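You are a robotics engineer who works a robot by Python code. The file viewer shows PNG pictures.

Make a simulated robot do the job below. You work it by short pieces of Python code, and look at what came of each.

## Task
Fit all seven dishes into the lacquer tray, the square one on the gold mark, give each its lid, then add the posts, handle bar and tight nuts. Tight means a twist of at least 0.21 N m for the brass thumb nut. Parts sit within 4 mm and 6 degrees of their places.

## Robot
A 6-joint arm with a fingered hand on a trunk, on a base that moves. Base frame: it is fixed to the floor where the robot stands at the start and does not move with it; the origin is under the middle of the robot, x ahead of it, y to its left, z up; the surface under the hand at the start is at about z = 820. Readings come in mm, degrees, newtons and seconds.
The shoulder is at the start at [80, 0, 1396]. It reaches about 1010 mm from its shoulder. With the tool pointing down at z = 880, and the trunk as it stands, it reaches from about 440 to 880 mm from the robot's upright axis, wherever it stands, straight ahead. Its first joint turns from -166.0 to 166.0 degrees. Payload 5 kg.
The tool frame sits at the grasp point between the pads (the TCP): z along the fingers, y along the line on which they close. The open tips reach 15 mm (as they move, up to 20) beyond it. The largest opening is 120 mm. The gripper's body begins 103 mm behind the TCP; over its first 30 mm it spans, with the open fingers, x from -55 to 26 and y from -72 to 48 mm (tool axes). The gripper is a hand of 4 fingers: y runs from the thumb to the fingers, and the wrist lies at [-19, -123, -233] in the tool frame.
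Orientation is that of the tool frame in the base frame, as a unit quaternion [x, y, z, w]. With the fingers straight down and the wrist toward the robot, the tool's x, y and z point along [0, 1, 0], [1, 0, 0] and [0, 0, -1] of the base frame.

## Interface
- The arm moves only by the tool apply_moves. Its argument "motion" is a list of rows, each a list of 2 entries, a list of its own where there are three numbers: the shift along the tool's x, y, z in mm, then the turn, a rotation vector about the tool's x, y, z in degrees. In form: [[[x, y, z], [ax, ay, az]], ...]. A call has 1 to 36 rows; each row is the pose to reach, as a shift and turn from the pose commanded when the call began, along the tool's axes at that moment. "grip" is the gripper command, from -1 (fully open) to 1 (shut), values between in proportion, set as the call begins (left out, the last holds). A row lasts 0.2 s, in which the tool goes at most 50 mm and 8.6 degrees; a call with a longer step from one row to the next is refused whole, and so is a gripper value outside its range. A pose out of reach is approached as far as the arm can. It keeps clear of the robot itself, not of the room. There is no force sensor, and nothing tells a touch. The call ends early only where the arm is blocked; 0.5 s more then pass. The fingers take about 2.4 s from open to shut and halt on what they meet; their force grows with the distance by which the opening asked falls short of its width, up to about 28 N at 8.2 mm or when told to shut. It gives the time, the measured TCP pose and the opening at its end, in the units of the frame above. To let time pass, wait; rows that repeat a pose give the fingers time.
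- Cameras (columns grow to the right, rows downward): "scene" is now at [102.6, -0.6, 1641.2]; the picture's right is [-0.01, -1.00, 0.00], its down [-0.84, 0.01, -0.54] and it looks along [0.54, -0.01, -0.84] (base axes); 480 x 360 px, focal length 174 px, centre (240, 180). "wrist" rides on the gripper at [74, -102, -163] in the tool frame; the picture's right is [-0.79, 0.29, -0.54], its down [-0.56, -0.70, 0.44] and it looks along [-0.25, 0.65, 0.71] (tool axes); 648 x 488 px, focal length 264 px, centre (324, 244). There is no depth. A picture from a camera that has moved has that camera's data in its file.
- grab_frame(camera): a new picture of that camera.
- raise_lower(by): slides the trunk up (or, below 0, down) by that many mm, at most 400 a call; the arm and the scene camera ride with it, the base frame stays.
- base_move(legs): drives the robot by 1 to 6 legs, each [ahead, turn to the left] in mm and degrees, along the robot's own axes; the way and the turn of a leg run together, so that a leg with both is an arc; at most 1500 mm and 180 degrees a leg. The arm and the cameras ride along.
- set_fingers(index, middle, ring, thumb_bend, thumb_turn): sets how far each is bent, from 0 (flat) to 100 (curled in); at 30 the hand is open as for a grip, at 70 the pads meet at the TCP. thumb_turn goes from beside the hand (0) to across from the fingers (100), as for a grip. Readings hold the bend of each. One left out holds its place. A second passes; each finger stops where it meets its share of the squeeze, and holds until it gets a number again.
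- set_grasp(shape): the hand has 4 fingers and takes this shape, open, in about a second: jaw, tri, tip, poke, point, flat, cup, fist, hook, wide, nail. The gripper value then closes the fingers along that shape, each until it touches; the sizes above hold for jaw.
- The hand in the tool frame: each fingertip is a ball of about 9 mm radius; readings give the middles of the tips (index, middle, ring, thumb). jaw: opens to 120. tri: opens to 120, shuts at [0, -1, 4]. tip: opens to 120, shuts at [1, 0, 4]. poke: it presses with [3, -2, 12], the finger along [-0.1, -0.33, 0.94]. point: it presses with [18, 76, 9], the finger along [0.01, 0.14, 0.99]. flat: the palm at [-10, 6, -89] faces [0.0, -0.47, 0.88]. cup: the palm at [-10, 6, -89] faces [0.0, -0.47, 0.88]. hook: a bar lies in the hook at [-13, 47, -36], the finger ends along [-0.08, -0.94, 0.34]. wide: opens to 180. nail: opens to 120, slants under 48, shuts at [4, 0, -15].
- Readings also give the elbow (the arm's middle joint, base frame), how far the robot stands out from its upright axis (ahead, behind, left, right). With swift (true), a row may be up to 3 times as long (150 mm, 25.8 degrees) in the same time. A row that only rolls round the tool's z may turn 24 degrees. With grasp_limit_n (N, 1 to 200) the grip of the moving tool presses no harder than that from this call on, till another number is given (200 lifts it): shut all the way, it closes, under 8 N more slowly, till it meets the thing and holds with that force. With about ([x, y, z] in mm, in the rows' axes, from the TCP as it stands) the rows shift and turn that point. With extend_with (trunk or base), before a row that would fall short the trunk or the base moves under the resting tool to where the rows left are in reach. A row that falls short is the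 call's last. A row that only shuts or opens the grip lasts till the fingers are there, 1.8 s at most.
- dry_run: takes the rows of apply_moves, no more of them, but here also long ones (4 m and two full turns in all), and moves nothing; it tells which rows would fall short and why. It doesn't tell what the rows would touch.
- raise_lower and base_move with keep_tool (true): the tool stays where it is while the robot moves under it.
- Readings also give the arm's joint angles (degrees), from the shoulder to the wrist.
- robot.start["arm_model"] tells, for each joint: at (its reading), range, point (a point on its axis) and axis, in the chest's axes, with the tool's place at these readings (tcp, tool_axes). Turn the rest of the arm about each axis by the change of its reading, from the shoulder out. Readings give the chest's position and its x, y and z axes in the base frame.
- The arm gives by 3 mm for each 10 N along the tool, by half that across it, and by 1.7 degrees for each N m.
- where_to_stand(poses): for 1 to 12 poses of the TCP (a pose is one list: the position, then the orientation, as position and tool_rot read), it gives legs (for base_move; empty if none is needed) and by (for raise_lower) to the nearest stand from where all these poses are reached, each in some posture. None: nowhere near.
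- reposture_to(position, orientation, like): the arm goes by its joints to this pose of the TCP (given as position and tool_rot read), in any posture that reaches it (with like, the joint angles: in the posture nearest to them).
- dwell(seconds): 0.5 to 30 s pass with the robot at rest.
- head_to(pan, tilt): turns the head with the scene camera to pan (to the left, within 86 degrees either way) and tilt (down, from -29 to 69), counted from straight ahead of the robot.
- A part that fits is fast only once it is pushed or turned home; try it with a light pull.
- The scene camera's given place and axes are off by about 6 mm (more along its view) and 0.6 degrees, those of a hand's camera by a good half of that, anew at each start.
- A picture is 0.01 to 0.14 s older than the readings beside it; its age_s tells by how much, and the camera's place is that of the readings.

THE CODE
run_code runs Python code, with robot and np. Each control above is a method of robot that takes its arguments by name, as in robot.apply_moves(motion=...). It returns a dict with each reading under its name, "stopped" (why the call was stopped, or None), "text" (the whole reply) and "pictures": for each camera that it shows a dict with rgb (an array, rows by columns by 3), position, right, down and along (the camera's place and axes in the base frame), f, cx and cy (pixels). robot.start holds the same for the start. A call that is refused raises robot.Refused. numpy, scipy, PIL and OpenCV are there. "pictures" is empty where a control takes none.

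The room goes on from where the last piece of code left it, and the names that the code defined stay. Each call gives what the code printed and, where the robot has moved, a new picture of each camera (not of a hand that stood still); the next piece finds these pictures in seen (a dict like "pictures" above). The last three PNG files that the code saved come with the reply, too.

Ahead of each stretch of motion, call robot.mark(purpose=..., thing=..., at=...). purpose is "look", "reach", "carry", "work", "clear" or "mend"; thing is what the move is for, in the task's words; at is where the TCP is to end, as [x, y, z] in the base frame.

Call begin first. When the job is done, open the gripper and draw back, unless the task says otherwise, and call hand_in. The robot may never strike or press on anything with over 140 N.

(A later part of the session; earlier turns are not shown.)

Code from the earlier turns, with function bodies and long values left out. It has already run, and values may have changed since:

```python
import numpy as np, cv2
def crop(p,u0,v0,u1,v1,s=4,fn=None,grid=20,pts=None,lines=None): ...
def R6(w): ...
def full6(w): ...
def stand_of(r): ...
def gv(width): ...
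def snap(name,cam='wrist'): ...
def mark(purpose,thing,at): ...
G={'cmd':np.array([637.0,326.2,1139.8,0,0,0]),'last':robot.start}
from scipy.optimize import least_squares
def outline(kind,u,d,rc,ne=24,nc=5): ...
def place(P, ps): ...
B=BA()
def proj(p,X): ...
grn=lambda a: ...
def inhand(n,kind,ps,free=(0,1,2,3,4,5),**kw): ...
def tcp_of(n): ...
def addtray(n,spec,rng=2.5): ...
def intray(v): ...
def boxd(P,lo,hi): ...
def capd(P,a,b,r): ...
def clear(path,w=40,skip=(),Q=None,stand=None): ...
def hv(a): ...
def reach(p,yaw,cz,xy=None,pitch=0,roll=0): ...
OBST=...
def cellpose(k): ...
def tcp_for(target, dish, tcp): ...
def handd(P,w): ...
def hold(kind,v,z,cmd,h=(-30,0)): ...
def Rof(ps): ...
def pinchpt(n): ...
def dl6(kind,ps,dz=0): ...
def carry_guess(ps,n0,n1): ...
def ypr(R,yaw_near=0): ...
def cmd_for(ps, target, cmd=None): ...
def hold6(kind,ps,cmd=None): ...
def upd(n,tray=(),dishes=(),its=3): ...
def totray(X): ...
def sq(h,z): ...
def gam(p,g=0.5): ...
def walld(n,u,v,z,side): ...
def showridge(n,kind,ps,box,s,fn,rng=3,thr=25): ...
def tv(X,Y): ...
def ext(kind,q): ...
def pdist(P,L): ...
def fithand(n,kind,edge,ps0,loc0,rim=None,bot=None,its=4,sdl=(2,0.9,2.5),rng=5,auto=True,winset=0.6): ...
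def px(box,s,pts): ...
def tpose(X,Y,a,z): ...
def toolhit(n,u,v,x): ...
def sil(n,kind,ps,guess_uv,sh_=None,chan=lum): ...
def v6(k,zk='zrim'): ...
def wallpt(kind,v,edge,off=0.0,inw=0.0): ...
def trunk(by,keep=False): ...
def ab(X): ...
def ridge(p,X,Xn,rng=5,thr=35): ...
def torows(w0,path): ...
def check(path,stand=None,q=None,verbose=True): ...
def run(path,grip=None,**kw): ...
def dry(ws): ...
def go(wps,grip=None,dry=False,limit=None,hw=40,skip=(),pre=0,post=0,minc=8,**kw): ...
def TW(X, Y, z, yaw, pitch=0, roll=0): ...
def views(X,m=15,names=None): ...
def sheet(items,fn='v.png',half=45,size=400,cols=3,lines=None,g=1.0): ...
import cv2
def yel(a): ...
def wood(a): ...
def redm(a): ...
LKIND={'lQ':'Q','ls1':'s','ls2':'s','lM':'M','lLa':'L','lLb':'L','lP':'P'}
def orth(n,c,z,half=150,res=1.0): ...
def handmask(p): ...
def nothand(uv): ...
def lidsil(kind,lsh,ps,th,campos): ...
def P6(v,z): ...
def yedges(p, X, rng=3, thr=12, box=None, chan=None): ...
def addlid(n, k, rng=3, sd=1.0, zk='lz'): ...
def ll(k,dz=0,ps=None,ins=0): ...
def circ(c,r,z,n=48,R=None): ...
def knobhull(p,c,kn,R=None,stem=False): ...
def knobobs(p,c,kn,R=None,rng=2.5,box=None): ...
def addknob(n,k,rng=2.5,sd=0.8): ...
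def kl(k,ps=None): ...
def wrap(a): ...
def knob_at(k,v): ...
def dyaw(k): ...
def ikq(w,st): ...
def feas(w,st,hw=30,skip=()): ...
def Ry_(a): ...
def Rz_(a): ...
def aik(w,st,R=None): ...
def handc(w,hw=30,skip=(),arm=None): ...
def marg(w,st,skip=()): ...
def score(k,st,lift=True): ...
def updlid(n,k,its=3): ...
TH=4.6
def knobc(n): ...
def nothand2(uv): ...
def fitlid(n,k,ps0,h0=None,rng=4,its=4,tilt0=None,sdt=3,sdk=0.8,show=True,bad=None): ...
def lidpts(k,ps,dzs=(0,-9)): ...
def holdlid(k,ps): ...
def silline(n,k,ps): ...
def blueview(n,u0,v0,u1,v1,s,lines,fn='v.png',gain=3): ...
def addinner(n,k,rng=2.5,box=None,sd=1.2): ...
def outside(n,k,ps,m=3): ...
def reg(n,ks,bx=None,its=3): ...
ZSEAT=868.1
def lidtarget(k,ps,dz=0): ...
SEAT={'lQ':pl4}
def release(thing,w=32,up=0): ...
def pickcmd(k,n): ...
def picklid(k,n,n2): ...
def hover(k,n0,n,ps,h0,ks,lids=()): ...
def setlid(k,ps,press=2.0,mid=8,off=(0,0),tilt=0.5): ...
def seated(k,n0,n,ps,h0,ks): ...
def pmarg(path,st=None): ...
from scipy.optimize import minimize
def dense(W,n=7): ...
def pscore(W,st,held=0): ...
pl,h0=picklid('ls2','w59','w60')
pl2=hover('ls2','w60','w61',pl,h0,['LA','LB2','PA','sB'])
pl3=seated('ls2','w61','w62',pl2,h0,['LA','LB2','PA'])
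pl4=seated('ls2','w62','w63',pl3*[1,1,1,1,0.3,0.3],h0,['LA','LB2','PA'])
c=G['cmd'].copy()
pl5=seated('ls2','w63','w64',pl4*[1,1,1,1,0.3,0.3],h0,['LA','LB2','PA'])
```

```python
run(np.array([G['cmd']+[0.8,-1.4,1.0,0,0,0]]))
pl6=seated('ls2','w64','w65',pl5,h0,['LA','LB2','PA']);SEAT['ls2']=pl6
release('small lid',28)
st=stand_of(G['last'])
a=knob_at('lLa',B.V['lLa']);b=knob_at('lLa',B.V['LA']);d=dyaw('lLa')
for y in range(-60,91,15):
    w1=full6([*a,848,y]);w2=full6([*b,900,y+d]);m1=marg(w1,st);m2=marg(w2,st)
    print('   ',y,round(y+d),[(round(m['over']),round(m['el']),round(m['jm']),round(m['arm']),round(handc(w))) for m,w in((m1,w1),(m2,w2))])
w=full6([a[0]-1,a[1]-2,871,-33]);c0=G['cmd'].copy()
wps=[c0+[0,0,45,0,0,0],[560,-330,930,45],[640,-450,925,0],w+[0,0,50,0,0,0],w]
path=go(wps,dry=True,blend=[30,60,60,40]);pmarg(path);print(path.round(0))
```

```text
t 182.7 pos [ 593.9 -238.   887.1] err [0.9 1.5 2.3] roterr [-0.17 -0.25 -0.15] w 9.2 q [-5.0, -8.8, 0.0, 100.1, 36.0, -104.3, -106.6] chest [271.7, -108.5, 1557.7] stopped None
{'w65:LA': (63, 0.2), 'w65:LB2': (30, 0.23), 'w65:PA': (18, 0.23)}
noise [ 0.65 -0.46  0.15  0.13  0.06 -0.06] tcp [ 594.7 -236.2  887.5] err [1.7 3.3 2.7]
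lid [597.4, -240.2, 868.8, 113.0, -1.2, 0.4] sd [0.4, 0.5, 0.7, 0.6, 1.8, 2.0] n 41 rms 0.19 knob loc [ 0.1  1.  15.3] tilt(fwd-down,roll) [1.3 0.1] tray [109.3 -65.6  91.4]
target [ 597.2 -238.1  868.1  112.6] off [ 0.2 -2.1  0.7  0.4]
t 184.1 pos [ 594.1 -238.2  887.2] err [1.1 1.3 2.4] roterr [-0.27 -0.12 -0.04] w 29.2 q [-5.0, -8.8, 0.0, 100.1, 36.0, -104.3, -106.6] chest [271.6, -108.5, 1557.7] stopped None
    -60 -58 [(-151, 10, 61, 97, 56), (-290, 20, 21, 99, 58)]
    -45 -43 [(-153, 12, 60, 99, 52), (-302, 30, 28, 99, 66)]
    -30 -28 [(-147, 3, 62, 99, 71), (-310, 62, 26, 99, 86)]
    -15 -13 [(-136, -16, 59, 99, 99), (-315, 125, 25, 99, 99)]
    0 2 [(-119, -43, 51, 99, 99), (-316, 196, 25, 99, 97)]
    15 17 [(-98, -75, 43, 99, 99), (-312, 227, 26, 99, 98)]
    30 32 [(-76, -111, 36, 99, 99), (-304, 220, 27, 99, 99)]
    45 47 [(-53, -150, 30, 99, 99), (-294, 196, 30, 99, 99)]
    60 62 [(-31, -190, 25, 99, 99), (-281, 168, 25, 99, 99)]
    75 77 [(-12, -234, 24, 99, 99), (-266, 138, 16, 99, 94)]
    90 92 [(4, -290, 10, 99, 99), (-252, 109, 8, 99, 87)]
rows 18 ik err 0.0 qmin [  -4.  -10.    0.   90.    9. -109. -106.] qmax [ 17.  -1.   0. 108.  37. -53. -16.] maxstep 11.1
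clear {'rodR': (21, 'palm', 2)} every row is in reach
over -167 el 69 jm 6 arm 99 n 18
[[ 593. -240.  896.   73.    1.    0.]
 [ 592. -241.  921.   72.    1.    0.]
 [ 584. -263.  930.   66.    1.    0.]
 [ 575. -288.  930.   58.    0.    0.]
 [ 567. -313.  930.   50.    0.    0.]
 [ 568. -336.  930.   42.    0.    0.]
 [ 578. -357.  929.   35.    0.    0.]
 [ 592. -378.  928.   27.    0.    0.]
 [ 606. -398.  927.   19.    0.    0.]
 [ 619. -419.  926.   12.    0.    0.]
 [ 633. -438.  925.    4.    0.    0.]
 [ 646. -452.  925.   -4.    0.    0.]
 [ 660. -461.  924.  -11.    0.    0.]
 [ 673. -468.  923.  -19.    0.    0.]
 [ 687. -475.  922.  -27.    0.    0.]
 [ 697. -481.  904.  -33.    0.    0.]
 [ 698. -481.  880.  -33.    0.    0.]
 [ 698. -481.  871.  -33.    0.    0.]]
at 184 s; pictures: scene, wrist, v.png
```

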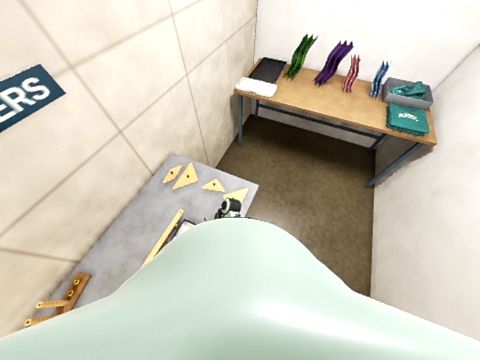

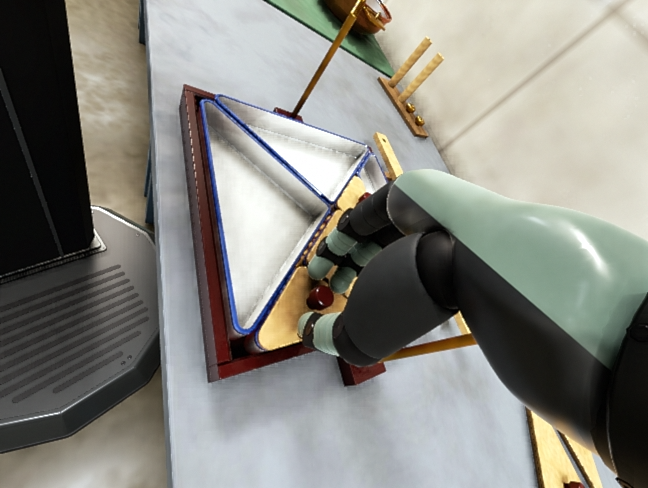

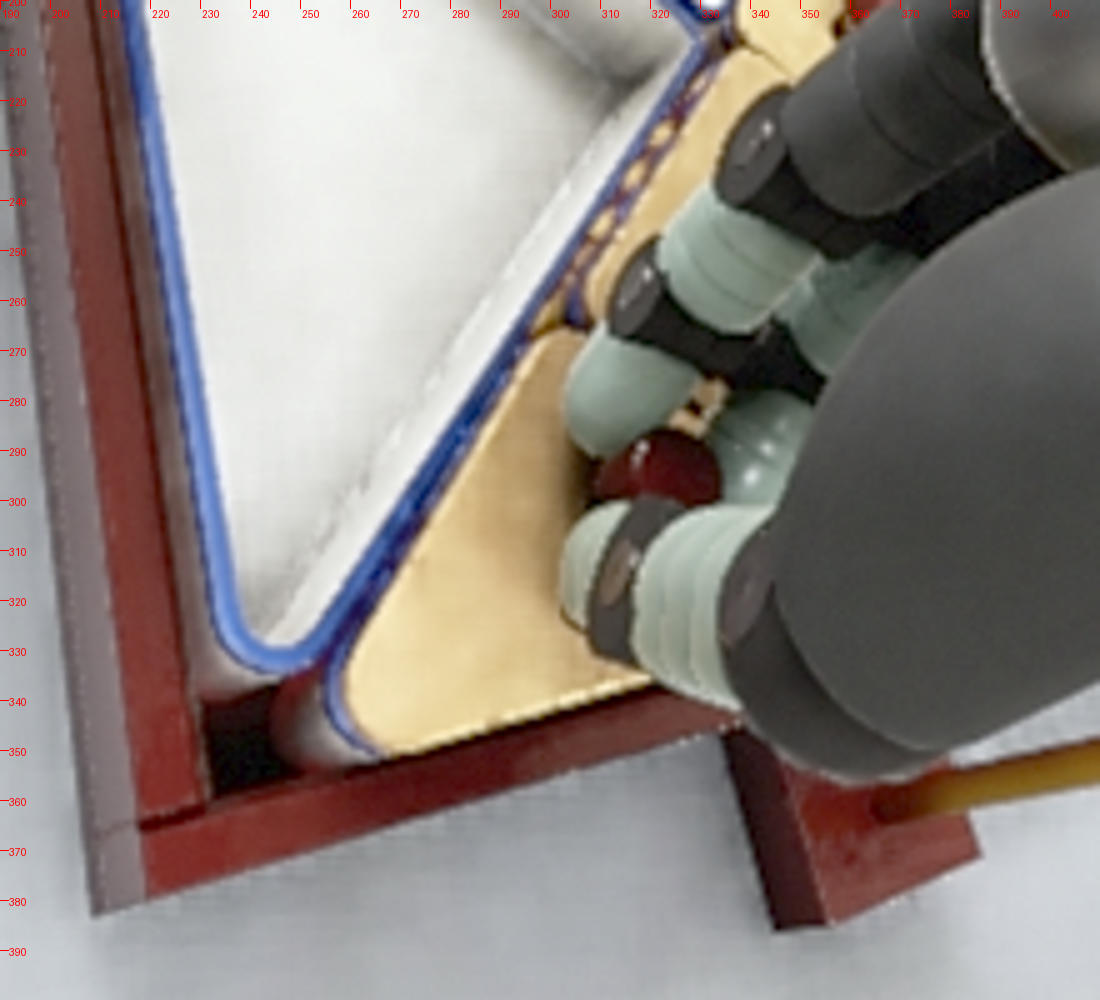

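```python
def heldpts(k,w,ps): return (lidpts(k,ps,(0,))-w[:3])@R6(w)
def pscore2(W,st,H,n=6):
    s=[]
    for w in dense(W,n):
        m=marg(w,st);c=handc(w,20);X=H@R6(w).T+w[:3]
        for kk,o in OBST.items():
            d=np.hypot(np.hypot(X[:,0]-o[0],X[:,1]-o[1]),np.maximum(0,X[:,2]-10-o[3]))-o[4]
            ins=cv2.pointPolygonTest(cv2.convexHull(X[:,:2].astype(np.float32)),(float(o[0]),float(o[1])),True)
            c=min(c,d.min() if ins<0 else (X[:,2].min()-10-o[3] if X[:,2].min()-10>o[3] else -ins))
        s.append([(c-8)/15,(93-m['el'])/15,(m['jm']-1)/8,(m['arm']-10)/25,(-m['over']-5)/20])
    return np.array(s)
for y0 in (-80,-70,-60,-45):
    w1=full6([*a,930,y0]);w2=full6([*b,925,y0+d]);H=heldpts('lLa',w1,P6(B.V['lLa'],911))
    mk=lambda x:[w1]+[full6([x[4*i],x[4*i+1],935-1.5*x[4*i+3],x[4*i+2],x[4*i+3]]) for i in range(2)]+[w2]
    def cost(x):
        W=mk(x);S=pscore2(W,st,H);return np.log(np.exp(-4*S).sum())/4+0.004*np.abs(np.diff(np.array(W)[:,3:5],axis=0)).sum()+0.002*np.linalg.norm(np.diff(np.array(W)[:,:2],axis=0),axis=1).sum()
    f=minimize(cost,[630,-360,y0-8,-5,575,-250,y0-8,-5],method='Powell',options=dict(maxfev=400,xtol=0.5,ftol=1e-3))
    print(y0,f.x.round(0),pscore2(mk(f.x),st,H).min(0).round(2),round(f.fun,2))
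```

```text
-80 [ 666. -443.  -99.    2.  594. -326.  -99.   12.] [1.18 1.1  0.55 3.39 9.78] 0.65
-70 [ 599. -367. -109.   14.  575. -268.  -87.   14.] [ 1.32  1.22  1.29  2.85 10.02] 0.5
-60 [ 633. -416. -102.   -2.  589. -327. -101.   19.] [ 1.43  1.43  1.58  3.56 10.03] 0.34
-45 [ 691. -366.  -53.    0. 1036. -204.  -47.    0.] [-0.21  0.93  2.81  3.56  1.09] 2.33
at 184 s; pictures: none, as the robot has not moved
```

```python
a=knob_at('lM',B.V['lM']);w=full6([a[0]-1,a[1]-2,871,-25]);c0=G['cmd'].copy()
wps=[c0+[0,0,45,0,0,0],[560,-330,930,47],[660,-440,925,15],w+[0,0,50,0,0,0],w]
path=go(wps,dry=True,blend=[30,60,80,40]);pmarg(path)
mark('reach','medium lid',[*a,848])
go(wps,blend=[30,60,80,40],grip=gv(32))
snap('w66');B.cam('w66');updlid('w66','lM')
crop(B.cam('w66'),170,200,450,470,3,'v.png',lines=[ll('lM')]+kl('lM'))
print(pickcmd('lM','w66'))
```

```text
rows 17 ik err 0.0 qmin [ -11.  -10.    0.   66.    6. -110. -106.] qmax [ 15.  17.   0. 108.  37. -47. -10.] maxstep 12.8
clear {'rodR': (21, 'palm', 2)} every row is in reach
over -82 el 67 jm 5 arm 99 n 17
rows 17 ik err 0.0 qmin [ -11.  -10.    0.   66.    6. -110. -106.] qmax [ 15.  17.   0. 108.  37. -47. -10.] maxstep 12.8
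clear {'rodR': (21, 'palm', 2)} every row is in reach
t 187.9 pos [ 861.  -464.9  874.3] err [-0.5  1.6  3.3] roterr [-0.1  -0.06  0.09] w 32.2 q [-11.1, 17.0, 0.0, 67.4, 6.4, -47.7, -10.6] chest [271.8, -108.7, 1557.7] stopped None
{'w66:lM': (30, 0.17)}
lM [ 857.8 -457.9  -54.7] lz [829.3   5. ] noise [ 0.45 -0.39  0.21  0.08  0.09 -0.01] tcp [ 861.2 -464.8  874.7] cmd [ 861.5 -466.5  871.   -25.     0.     0. ]
[ 860.17213278 -464.6176428   844.34079509  -25.            0.
    0.        ]
at 188 s; pictures: scene, wrist, v.png
```

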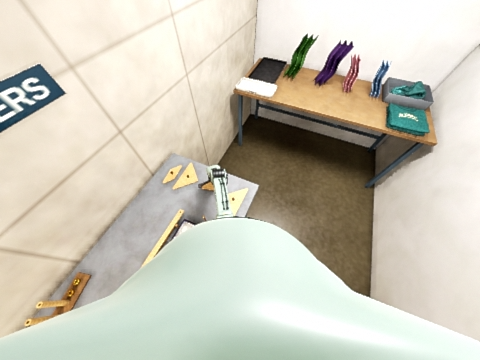

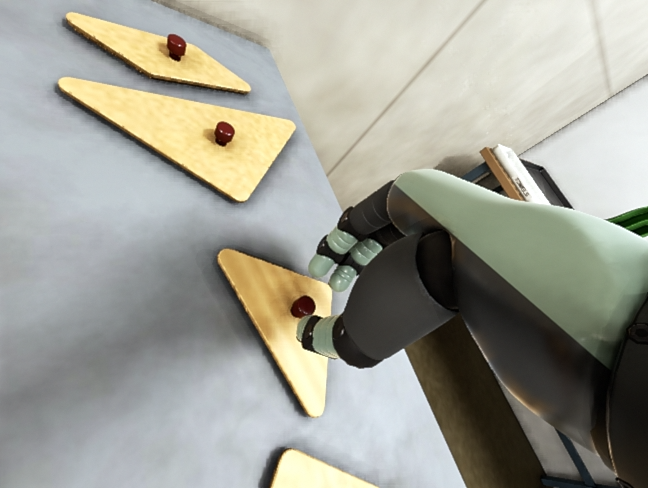

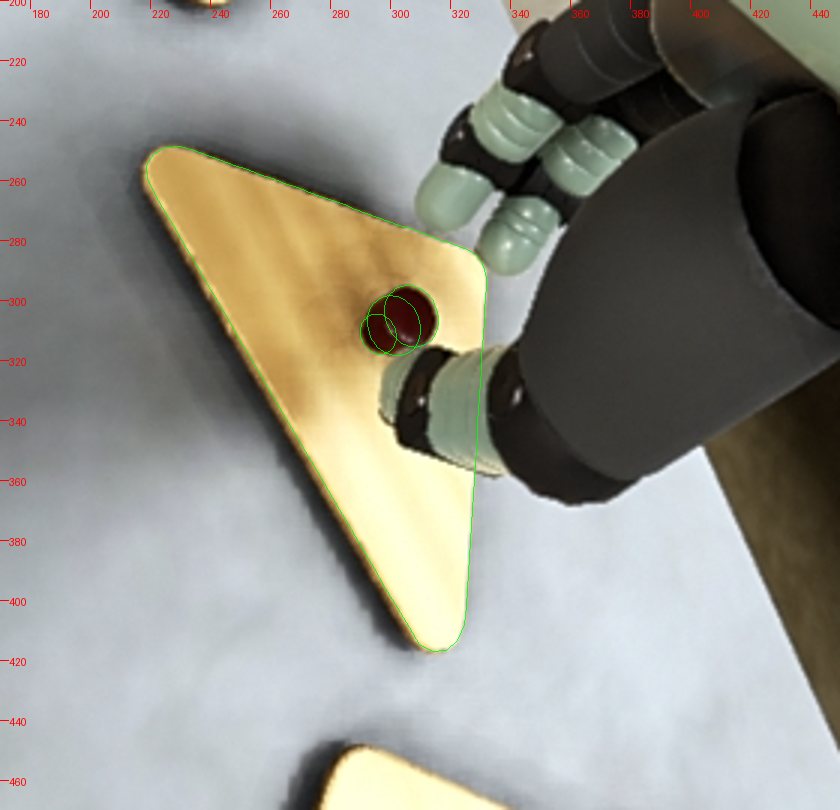

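```python
for it in range(2):
    for k in ['lLb','lP','lLa']: addlid('w66',k,rng=[3,2][it])
    B.solve(2)
pl,h0=picklid('lM','w66','w67')
c0=G['cmd'].copy();c=cmd_for(pl,lidtarget('lM',pl,13));c[4:]=0;c[:2]+=[-1,0];print(c)
wps=[c0+[0,0,80,0,0,0],[800,-215,928,0],c+[0,0,26,0,0,0],c]
path=go(wps,dry=True,blend=[40,70,30]);pmarg(path)
mark('carry','medium lid',[737,-166,886])
go(wps,blend=[40,70,30],minc=15)
pl2=hover('lM','w67','w68',pl,h0,['LB2','PA','M4','LA'])
```

```text
rows 2 ik err 0.0 qmin [-11.  18.   0.  60.   7. -44. -12.] qmax [-11.  18.   0.  63.   7. -42. -11.] maxstep 2.8
clear {} every row is in reach
t 188.8 pos [ 862.4 -463.3  847.5] err [2.3 1.4 3.1] roterr [-0.1  -0.06 -0.32] w 32.2 q [-11.4, 18.1, 0.0, 61.2, 6.4, -42.7, -10.4] chest [271.5, -108.5, 1557.7] stopped None
t 190.7 pos [ 862.2 -463.3  847.3] err [2.1 1.4 2.9] roterr [-0.1  -0.06 -0.32] w 7.8 q [-11.4, 18.0, 0.0, 61.3, 6.4, -42.6, -10.4] chest [271.7, -108.6, 1557.7] stopped None
[[10.6, 9.4, 4.8], [-10.7, 12.1, 4.0], [-33.0, -7.6, -73.2], [-0.5, -15.7, 2.9]]
lid [857.2, -458.3, 829.2, -55.7, 0.3, 0.1] sd [0.3, 0.3, 0.4, 0.4, 0.8, 0.6] n 54 rms 0.25 knob loc [-0.9 -0.2 15.7] tilt(fwd-down,roll) [0.3 0.3] tray [407.9  95.5 -77.4]
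[ 735.42487783 -167.04738452  896.29740344    7.6586378     0.
    0.        ]
rows 13 ik err 0.0 qmin [-36. -13.   0.  63.   6. -62. -18.] qmax [-11.  18.   0. 109.  11. -44. -10.] maxstep 8.1
clear {'rodR': (22, 'palm', 10)} every row is in reach
over -72 el 73 jm 38 arm 99 n 13
rows 13 ik err 0.0 qmin [-36. -13.   0.  63.   6. -62. -18.] qmax [-11.  18.   0. 109.  11. -44. -10.] maxstep 8.1
clear {'rodR': (22, 'palm', 10)} every row is in reach
t 193.7 pos [ 736.9 -165.7  898.6] err [1.5 1.3 2.3] roterr [ 0.09 -0.08 -0.28] w 7.7 q [-36.8, -12.4, 0.0, 105.6, 10.4, -57.5, -17.4] chest [271.6, -108.5, 1557.7] stopped None
{'w68:LB2': (31, 0.23), 'w68:PA': (116, 0.14), 'w68:LA': (9, 0.34)}
noise [-0.56 -0.47  0.23  0.07 -0.03  0.06] tcp [ 738.5 -165.6  898.9] err [3.1 1.4 2.6]
lid [731.7, -164.2, 879.9, -22.2, 0.4, 1.3] sd [0.4, 0.5, 0.5, 0.7, 1.2, 1.1] n 54 rms 0.26 knob loc [-0.5 -0.2 15.5] tilt(fwd-down,roll) [1.3 0.6] tray [ 88.3  87.3 -43.8]
target [ 730.6 -163.3  868.1  -23.1] off [ 1.1 -0.9 11.8  0.9]
at 194 s; pictures: scene, wrist, v.png
```

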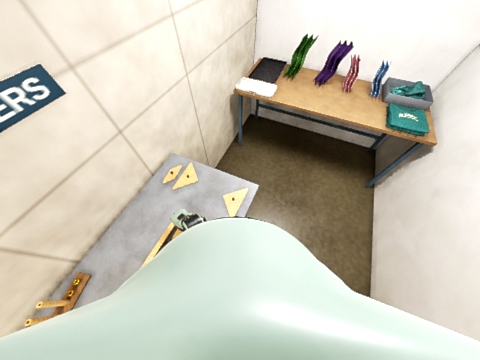

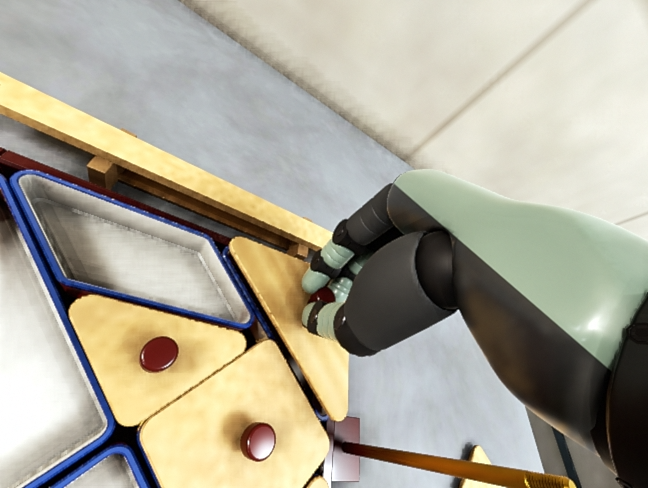

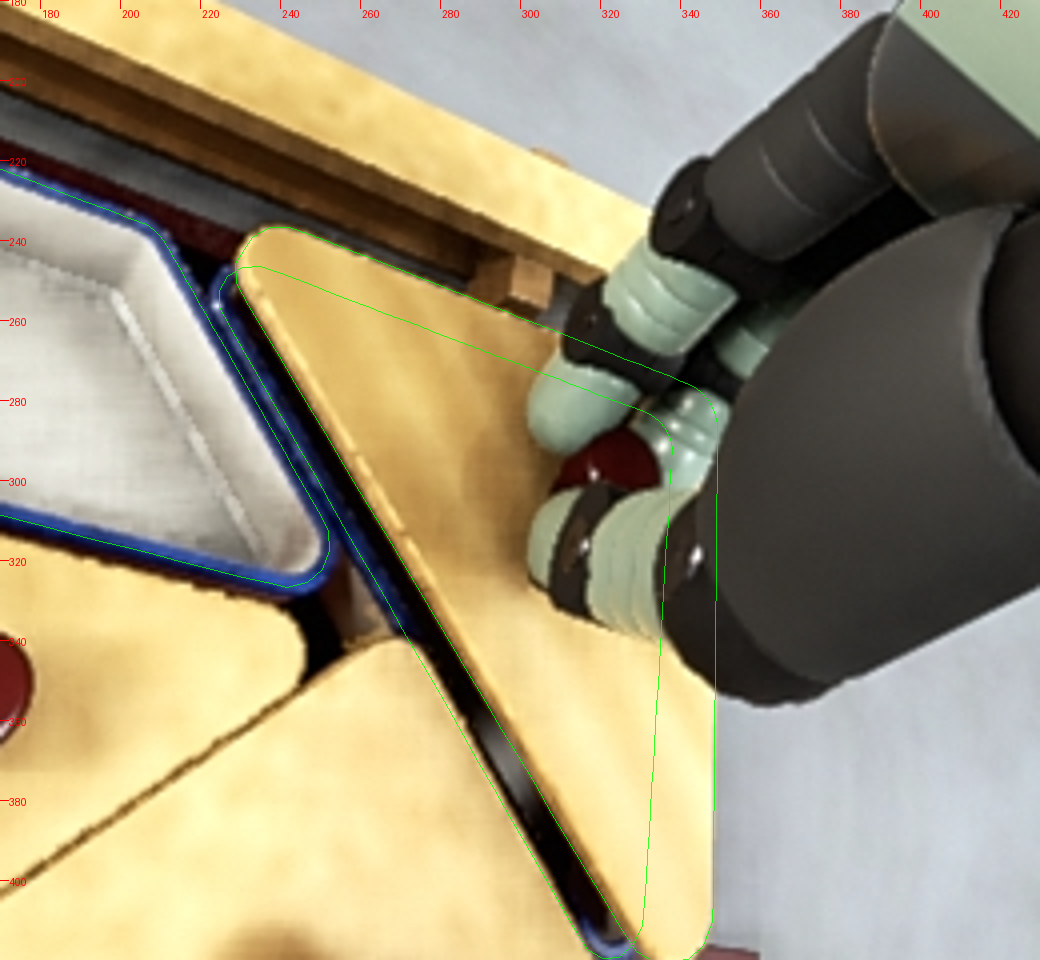

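```python
def lower(k,ps,zs,off=(0,0),tilt=0.5,gain=1.0):
    ps=ps.copy();ps[4:]*=tilt;holdlid(k,ps);d=np.r_[tv(*off)[:2],0,0]
    path=np.array([cmd_for(ps,lidtarget(k,ps,z)+d) for z in zs]);path[:,:2]=G['cmd'][:2]+gain*(path[:,:2]-G['cmd'][:2])
    t=robot.dry_run(motion=torows(G['cmd'],path))['text'].split('\n')[0]
    e,Q=check(path,verbose=False);print(t,clear(path,30,(),Q),path[-1].round(1))
    assert t.startswith('every row');run(path)
KS=['LB2','PA']
lower('lM',pl2,[8,5.5],off=(0.4,0.5))
pl3=seated('lM','w68','w69',pl2,h0,KS)
```

```text
every row is in reach {'rodR': (27, 'palm', 0)} [ 7.347e+02 -1.664e+02  8.901e+02  6.800e+00  6.000e-01 -3.000e-01]
t 194.5 pos [ 736.8 -163.3  891.7] err [2.1 3.1 1.6] roterr [-0.32  0.06 -0.19] w 7.7 q [-37.8, -13.1, 0.0, 104.9, 8.8, -55.1, -15.5] chest [271.6, -108.5, 1557.7] stopped None
{'w69:LB2': (30, 0.16), 'w69:PA': (103, 0.17)}
noise [ 0.03  0.51 -0.14 -0.06  0.01 -0.08] tcp [ 736.6 -163.7  892.3] err [1.9 2.6 2.2]
lid [730.0, -162.5, 873.3, -23.0, 0.2, 1.4] sd [0.4, 0.5, 0.5, 0.8, 1.3, 1.0] n 45 rms 0.32 knob loc [-0.7 -0.1 15.5] tilt(fwd-down,roll) [1.4 0.3] tray [ 86.1  86.4 -44.6]
target [ 730.6 -163.3  868.1  -23.1] off [-0.6  0.8  5.2  0.1]
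at 194 s; pictures: scene, wrist, v.png
```

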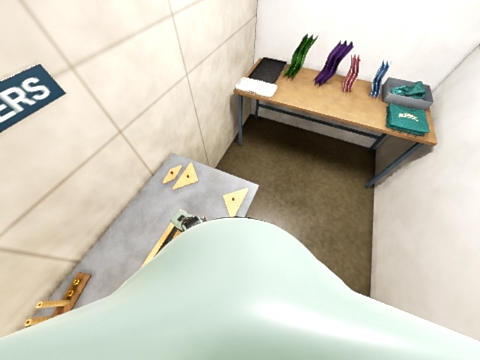

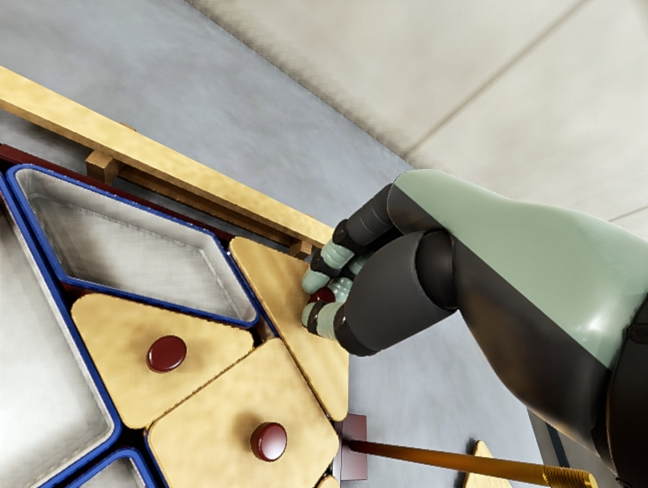

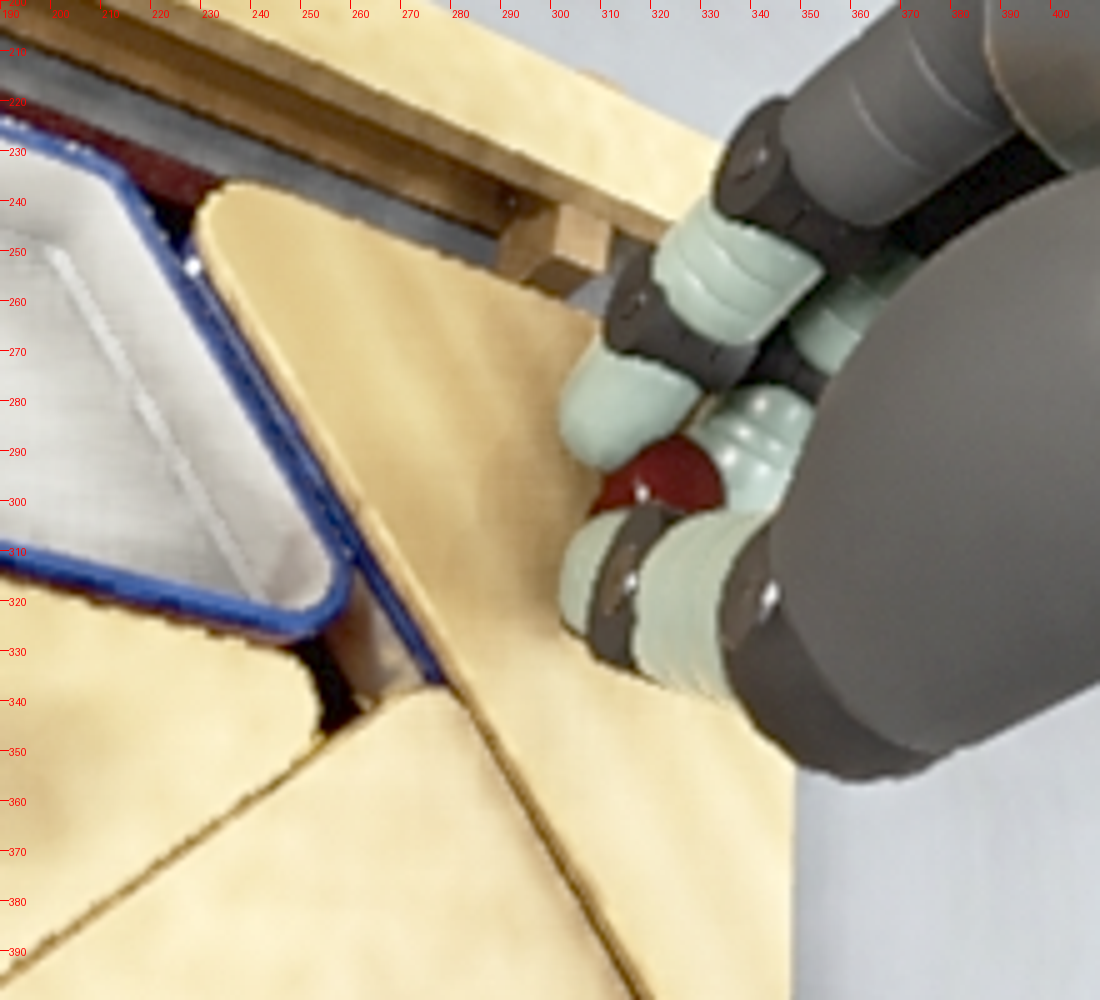

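```python
mark('work','medium lid',[737,-165,886])
lower('lM',pl3,[3.5,-2.5],off=(0.4,0.5),tilt=0.0)
pl4=seated('lM','w69','w70',pl3,h0,KS)
```

```text
every row is in reach {'rodR': (27, 'palm', 1)} [ 7.359e+02 -1.673e+02  8.824e+02  6.600e+00  6.000e-01 -3.000e-01]
t 195.2 pos [ 737.1 -164.8  887.6] err [1.2 2.5 5.2] roterr [-0.31 -0.1   0.03] w 7.7 q [-37.4, -12.9, 0.0, 103.9, 9.2, -54.3, -16.2] chest [270.0, -108.3, 1557.7] stopped None
{'w70:LB2': (28, 0.13), 'w70:PA': (112, 0.15)}
noise [ 0.04  0.19 -0.26  0.02 -0.04 -0.12] tcp [ 737.7 -165.4  888.6] err [1.8 1.9 6.2]
lid [730.9, -163.8, 870.2, -23.5, 0.4, 4.2] sd [0.5, 0.5, 0.5, 0.8, 1.2, 1.0] n 48 rms 0.26 knob loc [-0.3  0.1 15.4] tilt(fwd-down,roll) [4.2 0.9] tray [ 87.6  86.7 -45.1]
target [ 730.6 -163.3  868.1  -23.1] off [ 0.3 -0.5  2.1 -0.4]
at 195 s; pictures: scene, wrist, v.png
```

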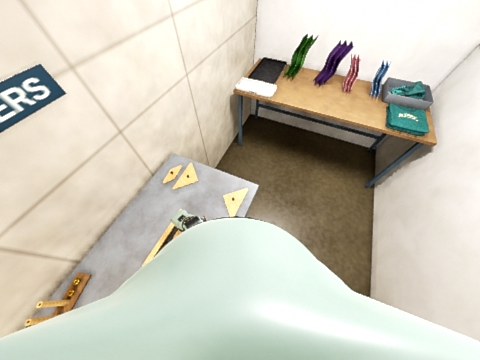

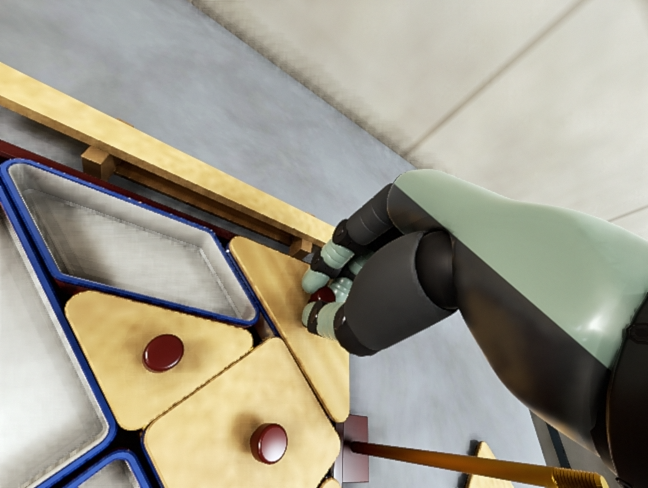

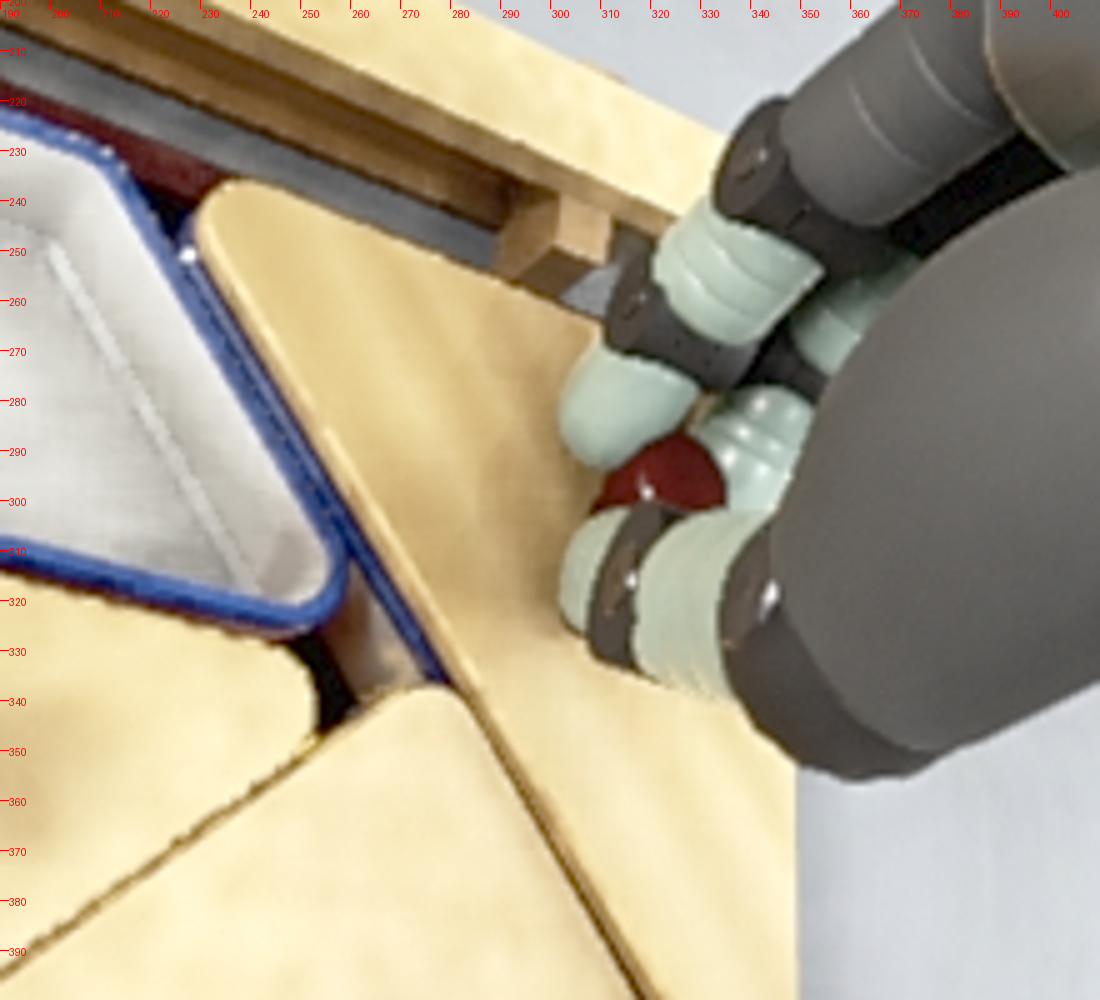

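```python
def fitseat(n,k,ps0,rng=2.5,z=None,box=None,sdz=0.8):
    # a lid at rest: top edge (far side) plus knob outline
    p=B.cam(n);O=outline(LKIND[k],65.2,*B.V['lsh'])[0];ps=np.array(ps0,float);z=ZSEAT if z is None else z
    for it in range(3):
        X,near=lidsil(LKIND[k],B.V['lsh'],ps,TH,p['position']);o=yedges(p,X,rng,thr=15,box=box or nothand2)
        kc=lambda q:place([B.V['k'+k]],q)[0];ko=knobobs(p,kc(ps),B.V['kn'],Rof(ps),rng=3,box=nothand2)
        def res(q):
            X=lidsil(LKIND[k],B.V['lsh'],q,TH,p['position'])[0];r=[((proj(p,X[o[0]])-o[1])*o[2]).sum(1),[(q[2]-z)/sdz],q[4:]/2]
            if ko is not None: r.append(((knobhull(p,kc(q),B.V['kn'],Rof(q))@ko[0].T).max(0)-ko[1])/0.8)
            return np.concatenate(r)
        f=least_squares(res,ps,loss='soft_l1',f_scale=0.6);ps=f.x
    print(k,'tray',intray(ps[[0,1,3]]).round(1),'z',ps[2].round(1),'tilt',ps[4:].round(1),'n',len(o[0]),0 if ko is None else len(ko[0]),'rms',np.std(f.fun).round(2));return ps
for n in ['w68','w70']:
    q=fitseat(n,'lQ',SEAT['lQ']*[1,1,1,1,0,0]);s=fitseat(n,'ls1',SEAT['ls1']*[1,1,1,1,0,0])
SEAT['lQ']=q;SEAT['ls1']=s
p=dict(B.cam('w70'));p['rgb']=(255*(p['rgb']/255.)**0.8).astype(np.uint8)
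crop(p,220,300,380,488,6,'v.png',grid=10,lines=[ll('lQ',0,q),ll('lM',0,pl4),ll('lM',-4.5,pl4)])
```

```text
lQ tray [ 66.6   1.6 -45.5] z 868.0 tilt [0.1 0.4] n 52 23 rms 0.36
ls1 tray [   0.5   40.5 -180.1] z 874.7 tilt [-1.6 -2.6] n 69 22 rms 1.03
lQ tray [ 66.9   1.5 -45.6] z 867.6 tilt [0.1 0.8] n 37 23 rms 0.46
ls1 tray [-1.000e-01  4.090e+01 -1.801e+02] z 870.6 tilt [ 0.2 -1. ] n 62 22 rms 0.76
at 195 s; pictures: v.png
```

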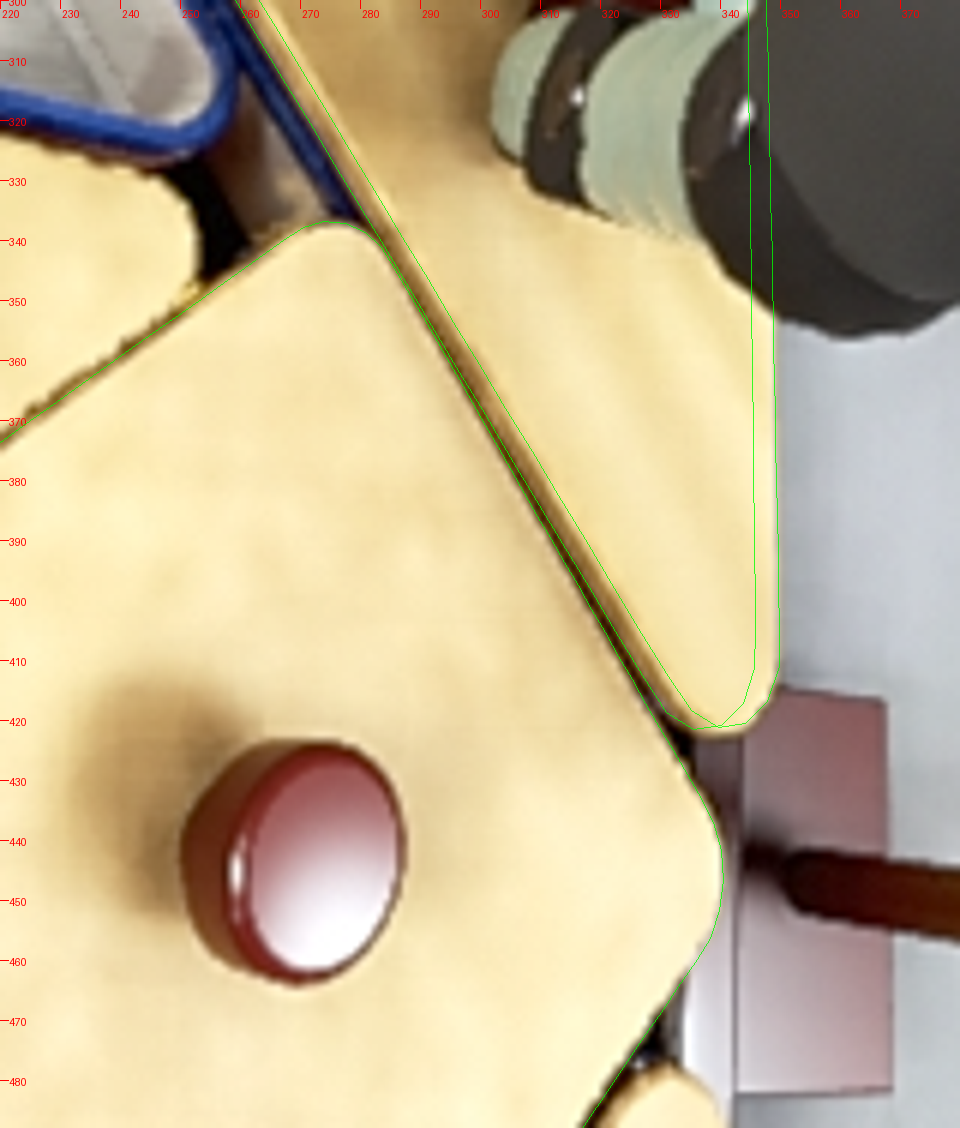

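```python
c=G['cmd'].copy();d=np.r_[tv(0.9,1.1)[:2],0,-0.5,0,0]
run(np.array([c+d*0.6+[0,0,4,0,0,0],c+d+[0,0,3,0,0,0],c+d]))
pl5=seated('lM','w70','w71',pl4*[1,1,1,1,0.3,0.3],h0,KS)
s=fitseat('w71','ls1',np.r_[SEAT['ls1'][:2],868.1,SEAT['ls1'][3],0,0],sdz=2)
p=dict(B.cam('w71'));p['rgb']=(255*(p['rgb']/255.)**0.8).astype(np.uint8)
s0=np.r_[lidtarget('ls1',s),0,0]
crop(p,50,270,300,450,5,'v2.png',grid=10,lines=[ll('ls1',0,s0)]+kl('ls1',s0)[:1])
```

```text
t 196.1 pos [ 737.6 -165.   887.6] err [0.3 2.8 5.2] roterr [-0.3  -0.26 -0.12] w 7.7 q [-37.6, -12.9, 0.0, 103.8, 8.8, -54.0, -15.4] chest [269.7, -108.4, 1557.7] stopped None
{'w71:LB2': (27, 0.09), 'w71:PA': (114, 0.15)}
noise [ 0.56 -0.78 -0.55  0.13  0.03  0.02] tcp [ 738.2 -165.5  888.4] err [0.9 2.3 6. ]
lid [731.5, -164.0, 869.9, -23.5, 0.0, 3.8] sd [0.5, 0.5, 0.5, 0.7, 1.2, 1.0] n 50 rms 0.32 knob loc [-0.3  0.1 15.4] tilt(fwd-down,roll) [3.8 0.4] tray [ 88.   87.2 -45.1]
target [ 730.6 -163.3  868.1  -23.1] off [ 0.8 -0.7  1.8 -0.4]
ls1 tray [-1.000e-01  4.080e+01 -1.802e+02] z 870.9 tilt [-0.1 -1.1] n 62 21 rms 0.76
at 196 s; pictures: scene, wrist, v.png, v2.png
```

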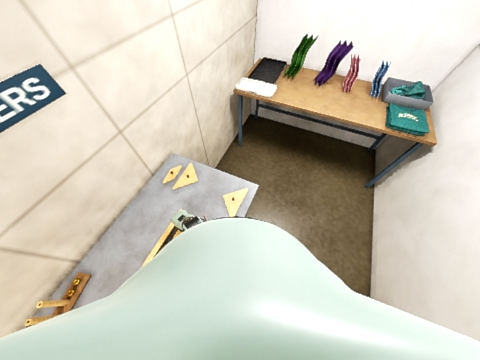

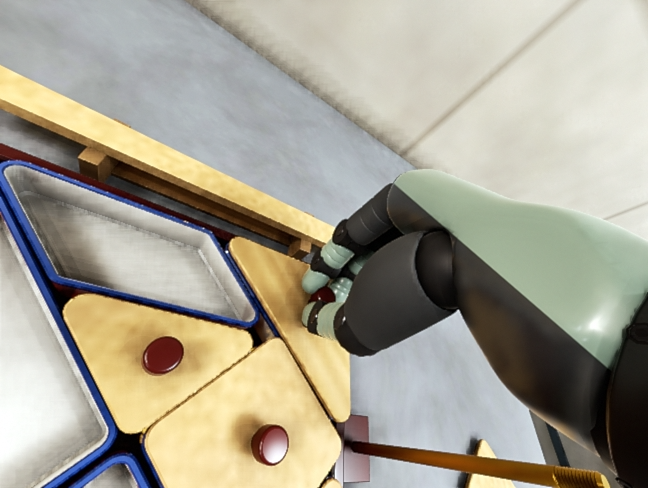

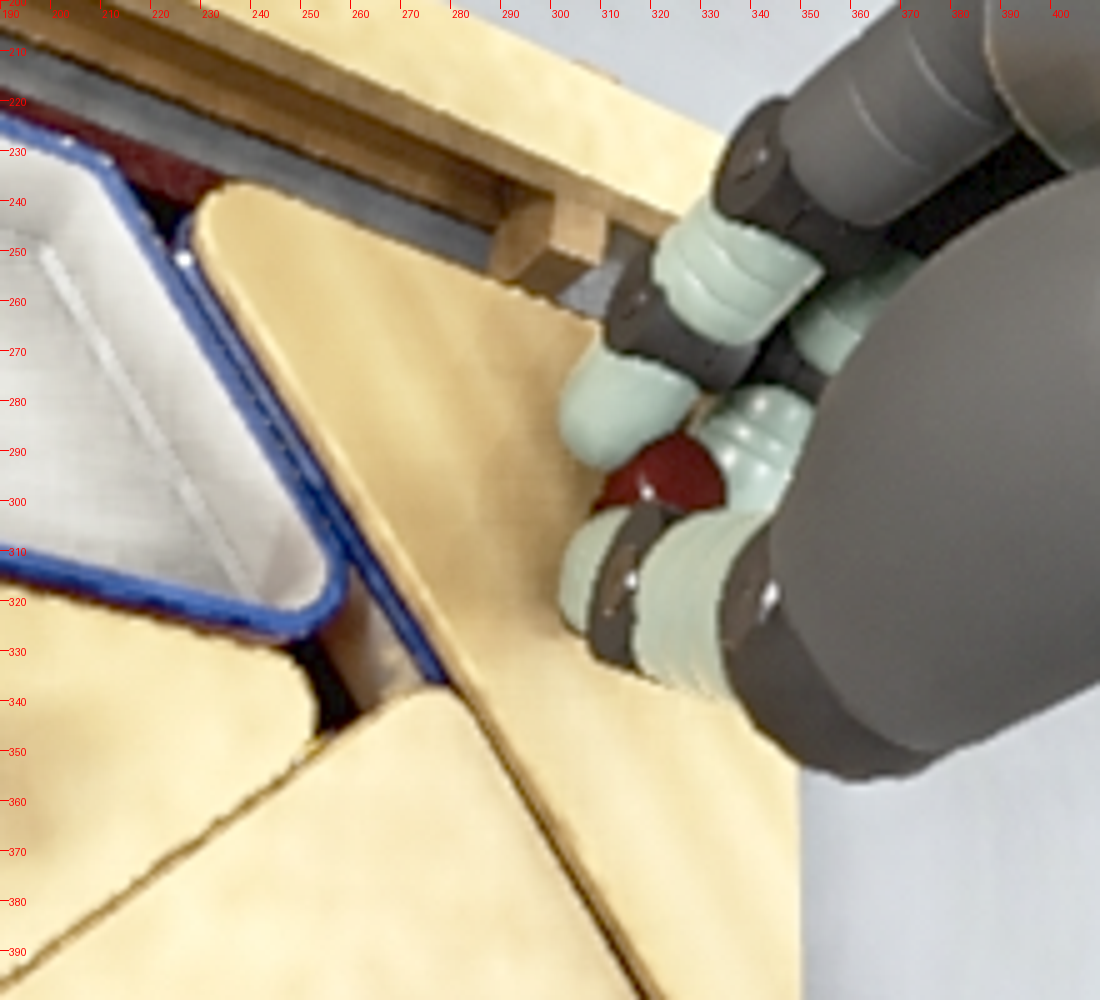

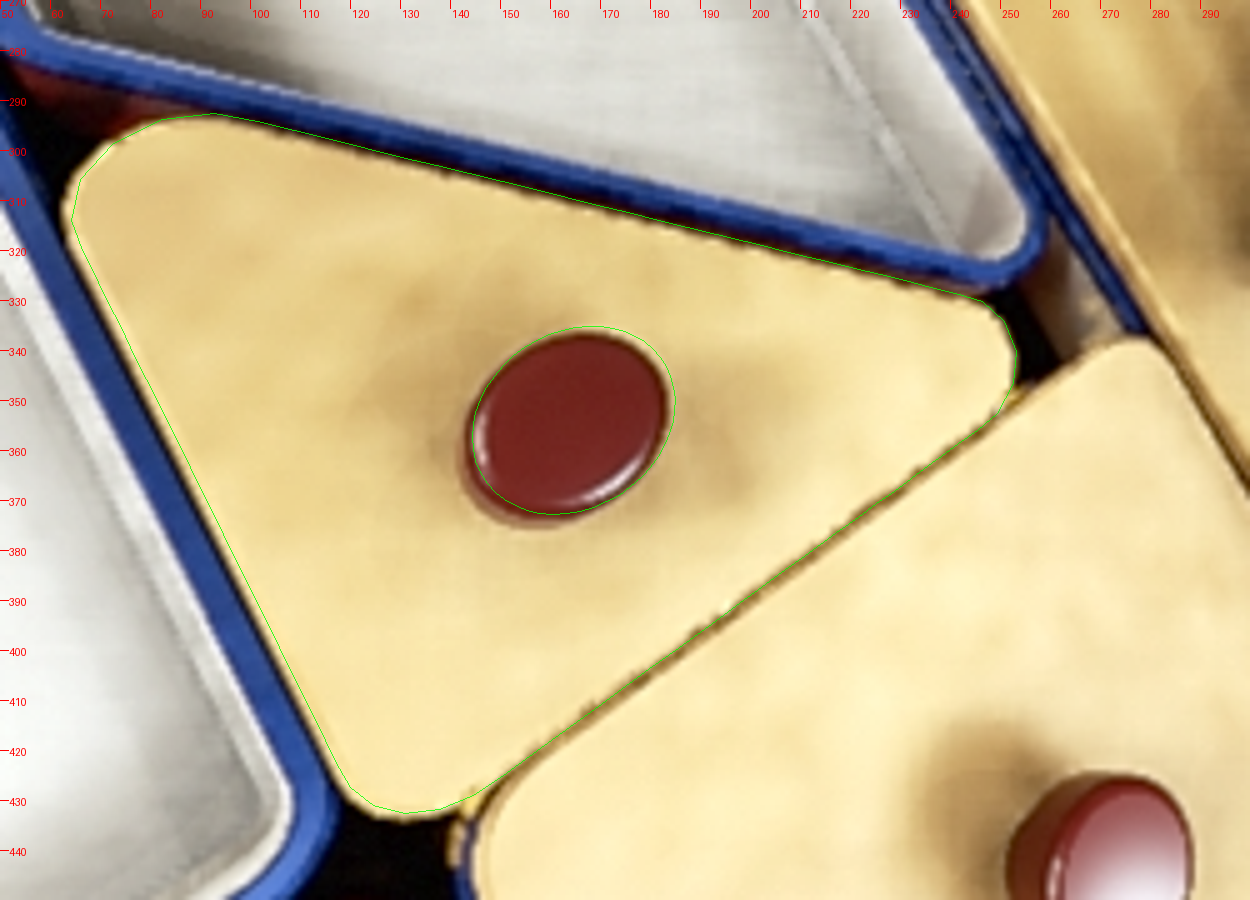

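```python
c=G['cmd'].copy();d=np.r_[tv(1.1,1.1)[:2],0,0,0,0]
run(np.array([c+d*0.3+[0,0,5,0,0,0],c+d+[0,0,5,0,0,0],c+d+[0,0,2,0,0,0],c+d]))
pl6=seated('lM','w71','w72',pl5*[1,1,1,1,0.3,0.3],h0,KS)
q=fitseat('w72','lQ',SEAT['lQ']*[1,1,1,1,0,0])
```

```text
t 197.2 pos [ 739.5 -166.2  885.8] err [0.8 2.2 3.4] roterr [-0.22 -0.18 -0.12] w 7.6 q [-37.6, -12.6, 0.0, 103.3, 8.7, -53.9, -15.4] chest [270.3, -108.8, 1557.6] stopped None
{'w72:LB2': (25, 0.12), 'w72:PA': (112, 0.13)}
noise [-0.13 -0.54  0.45  0.1   0.    0.  ] tcp [ 739.6 -165.9  886.2] err [0.9 2.5 3.8]
lid [733.1, -164.9, 867.1, -21.7, 2.9, 1.5] sd [0.6, 0.5, 0.7, 0.8, 1.4, 1.0] n 54 rms 0.54 knob loc [-1.5 -0.3 15.3] tilt(fwd-down,roll) [1.2 3. ] tray [ 89.4  88.4 -43.4]
target [ 730.6 -163.3  868.1  -23.1] off [ 2.5 -1.5 -1.   1.4]
lQ tray [ 67.1   1.6 -45.5] z 867.7 tilt [0.1 0.3] n 32 23 rms 0.34
at 197 s; pictures: scene, wrist, v.png
```

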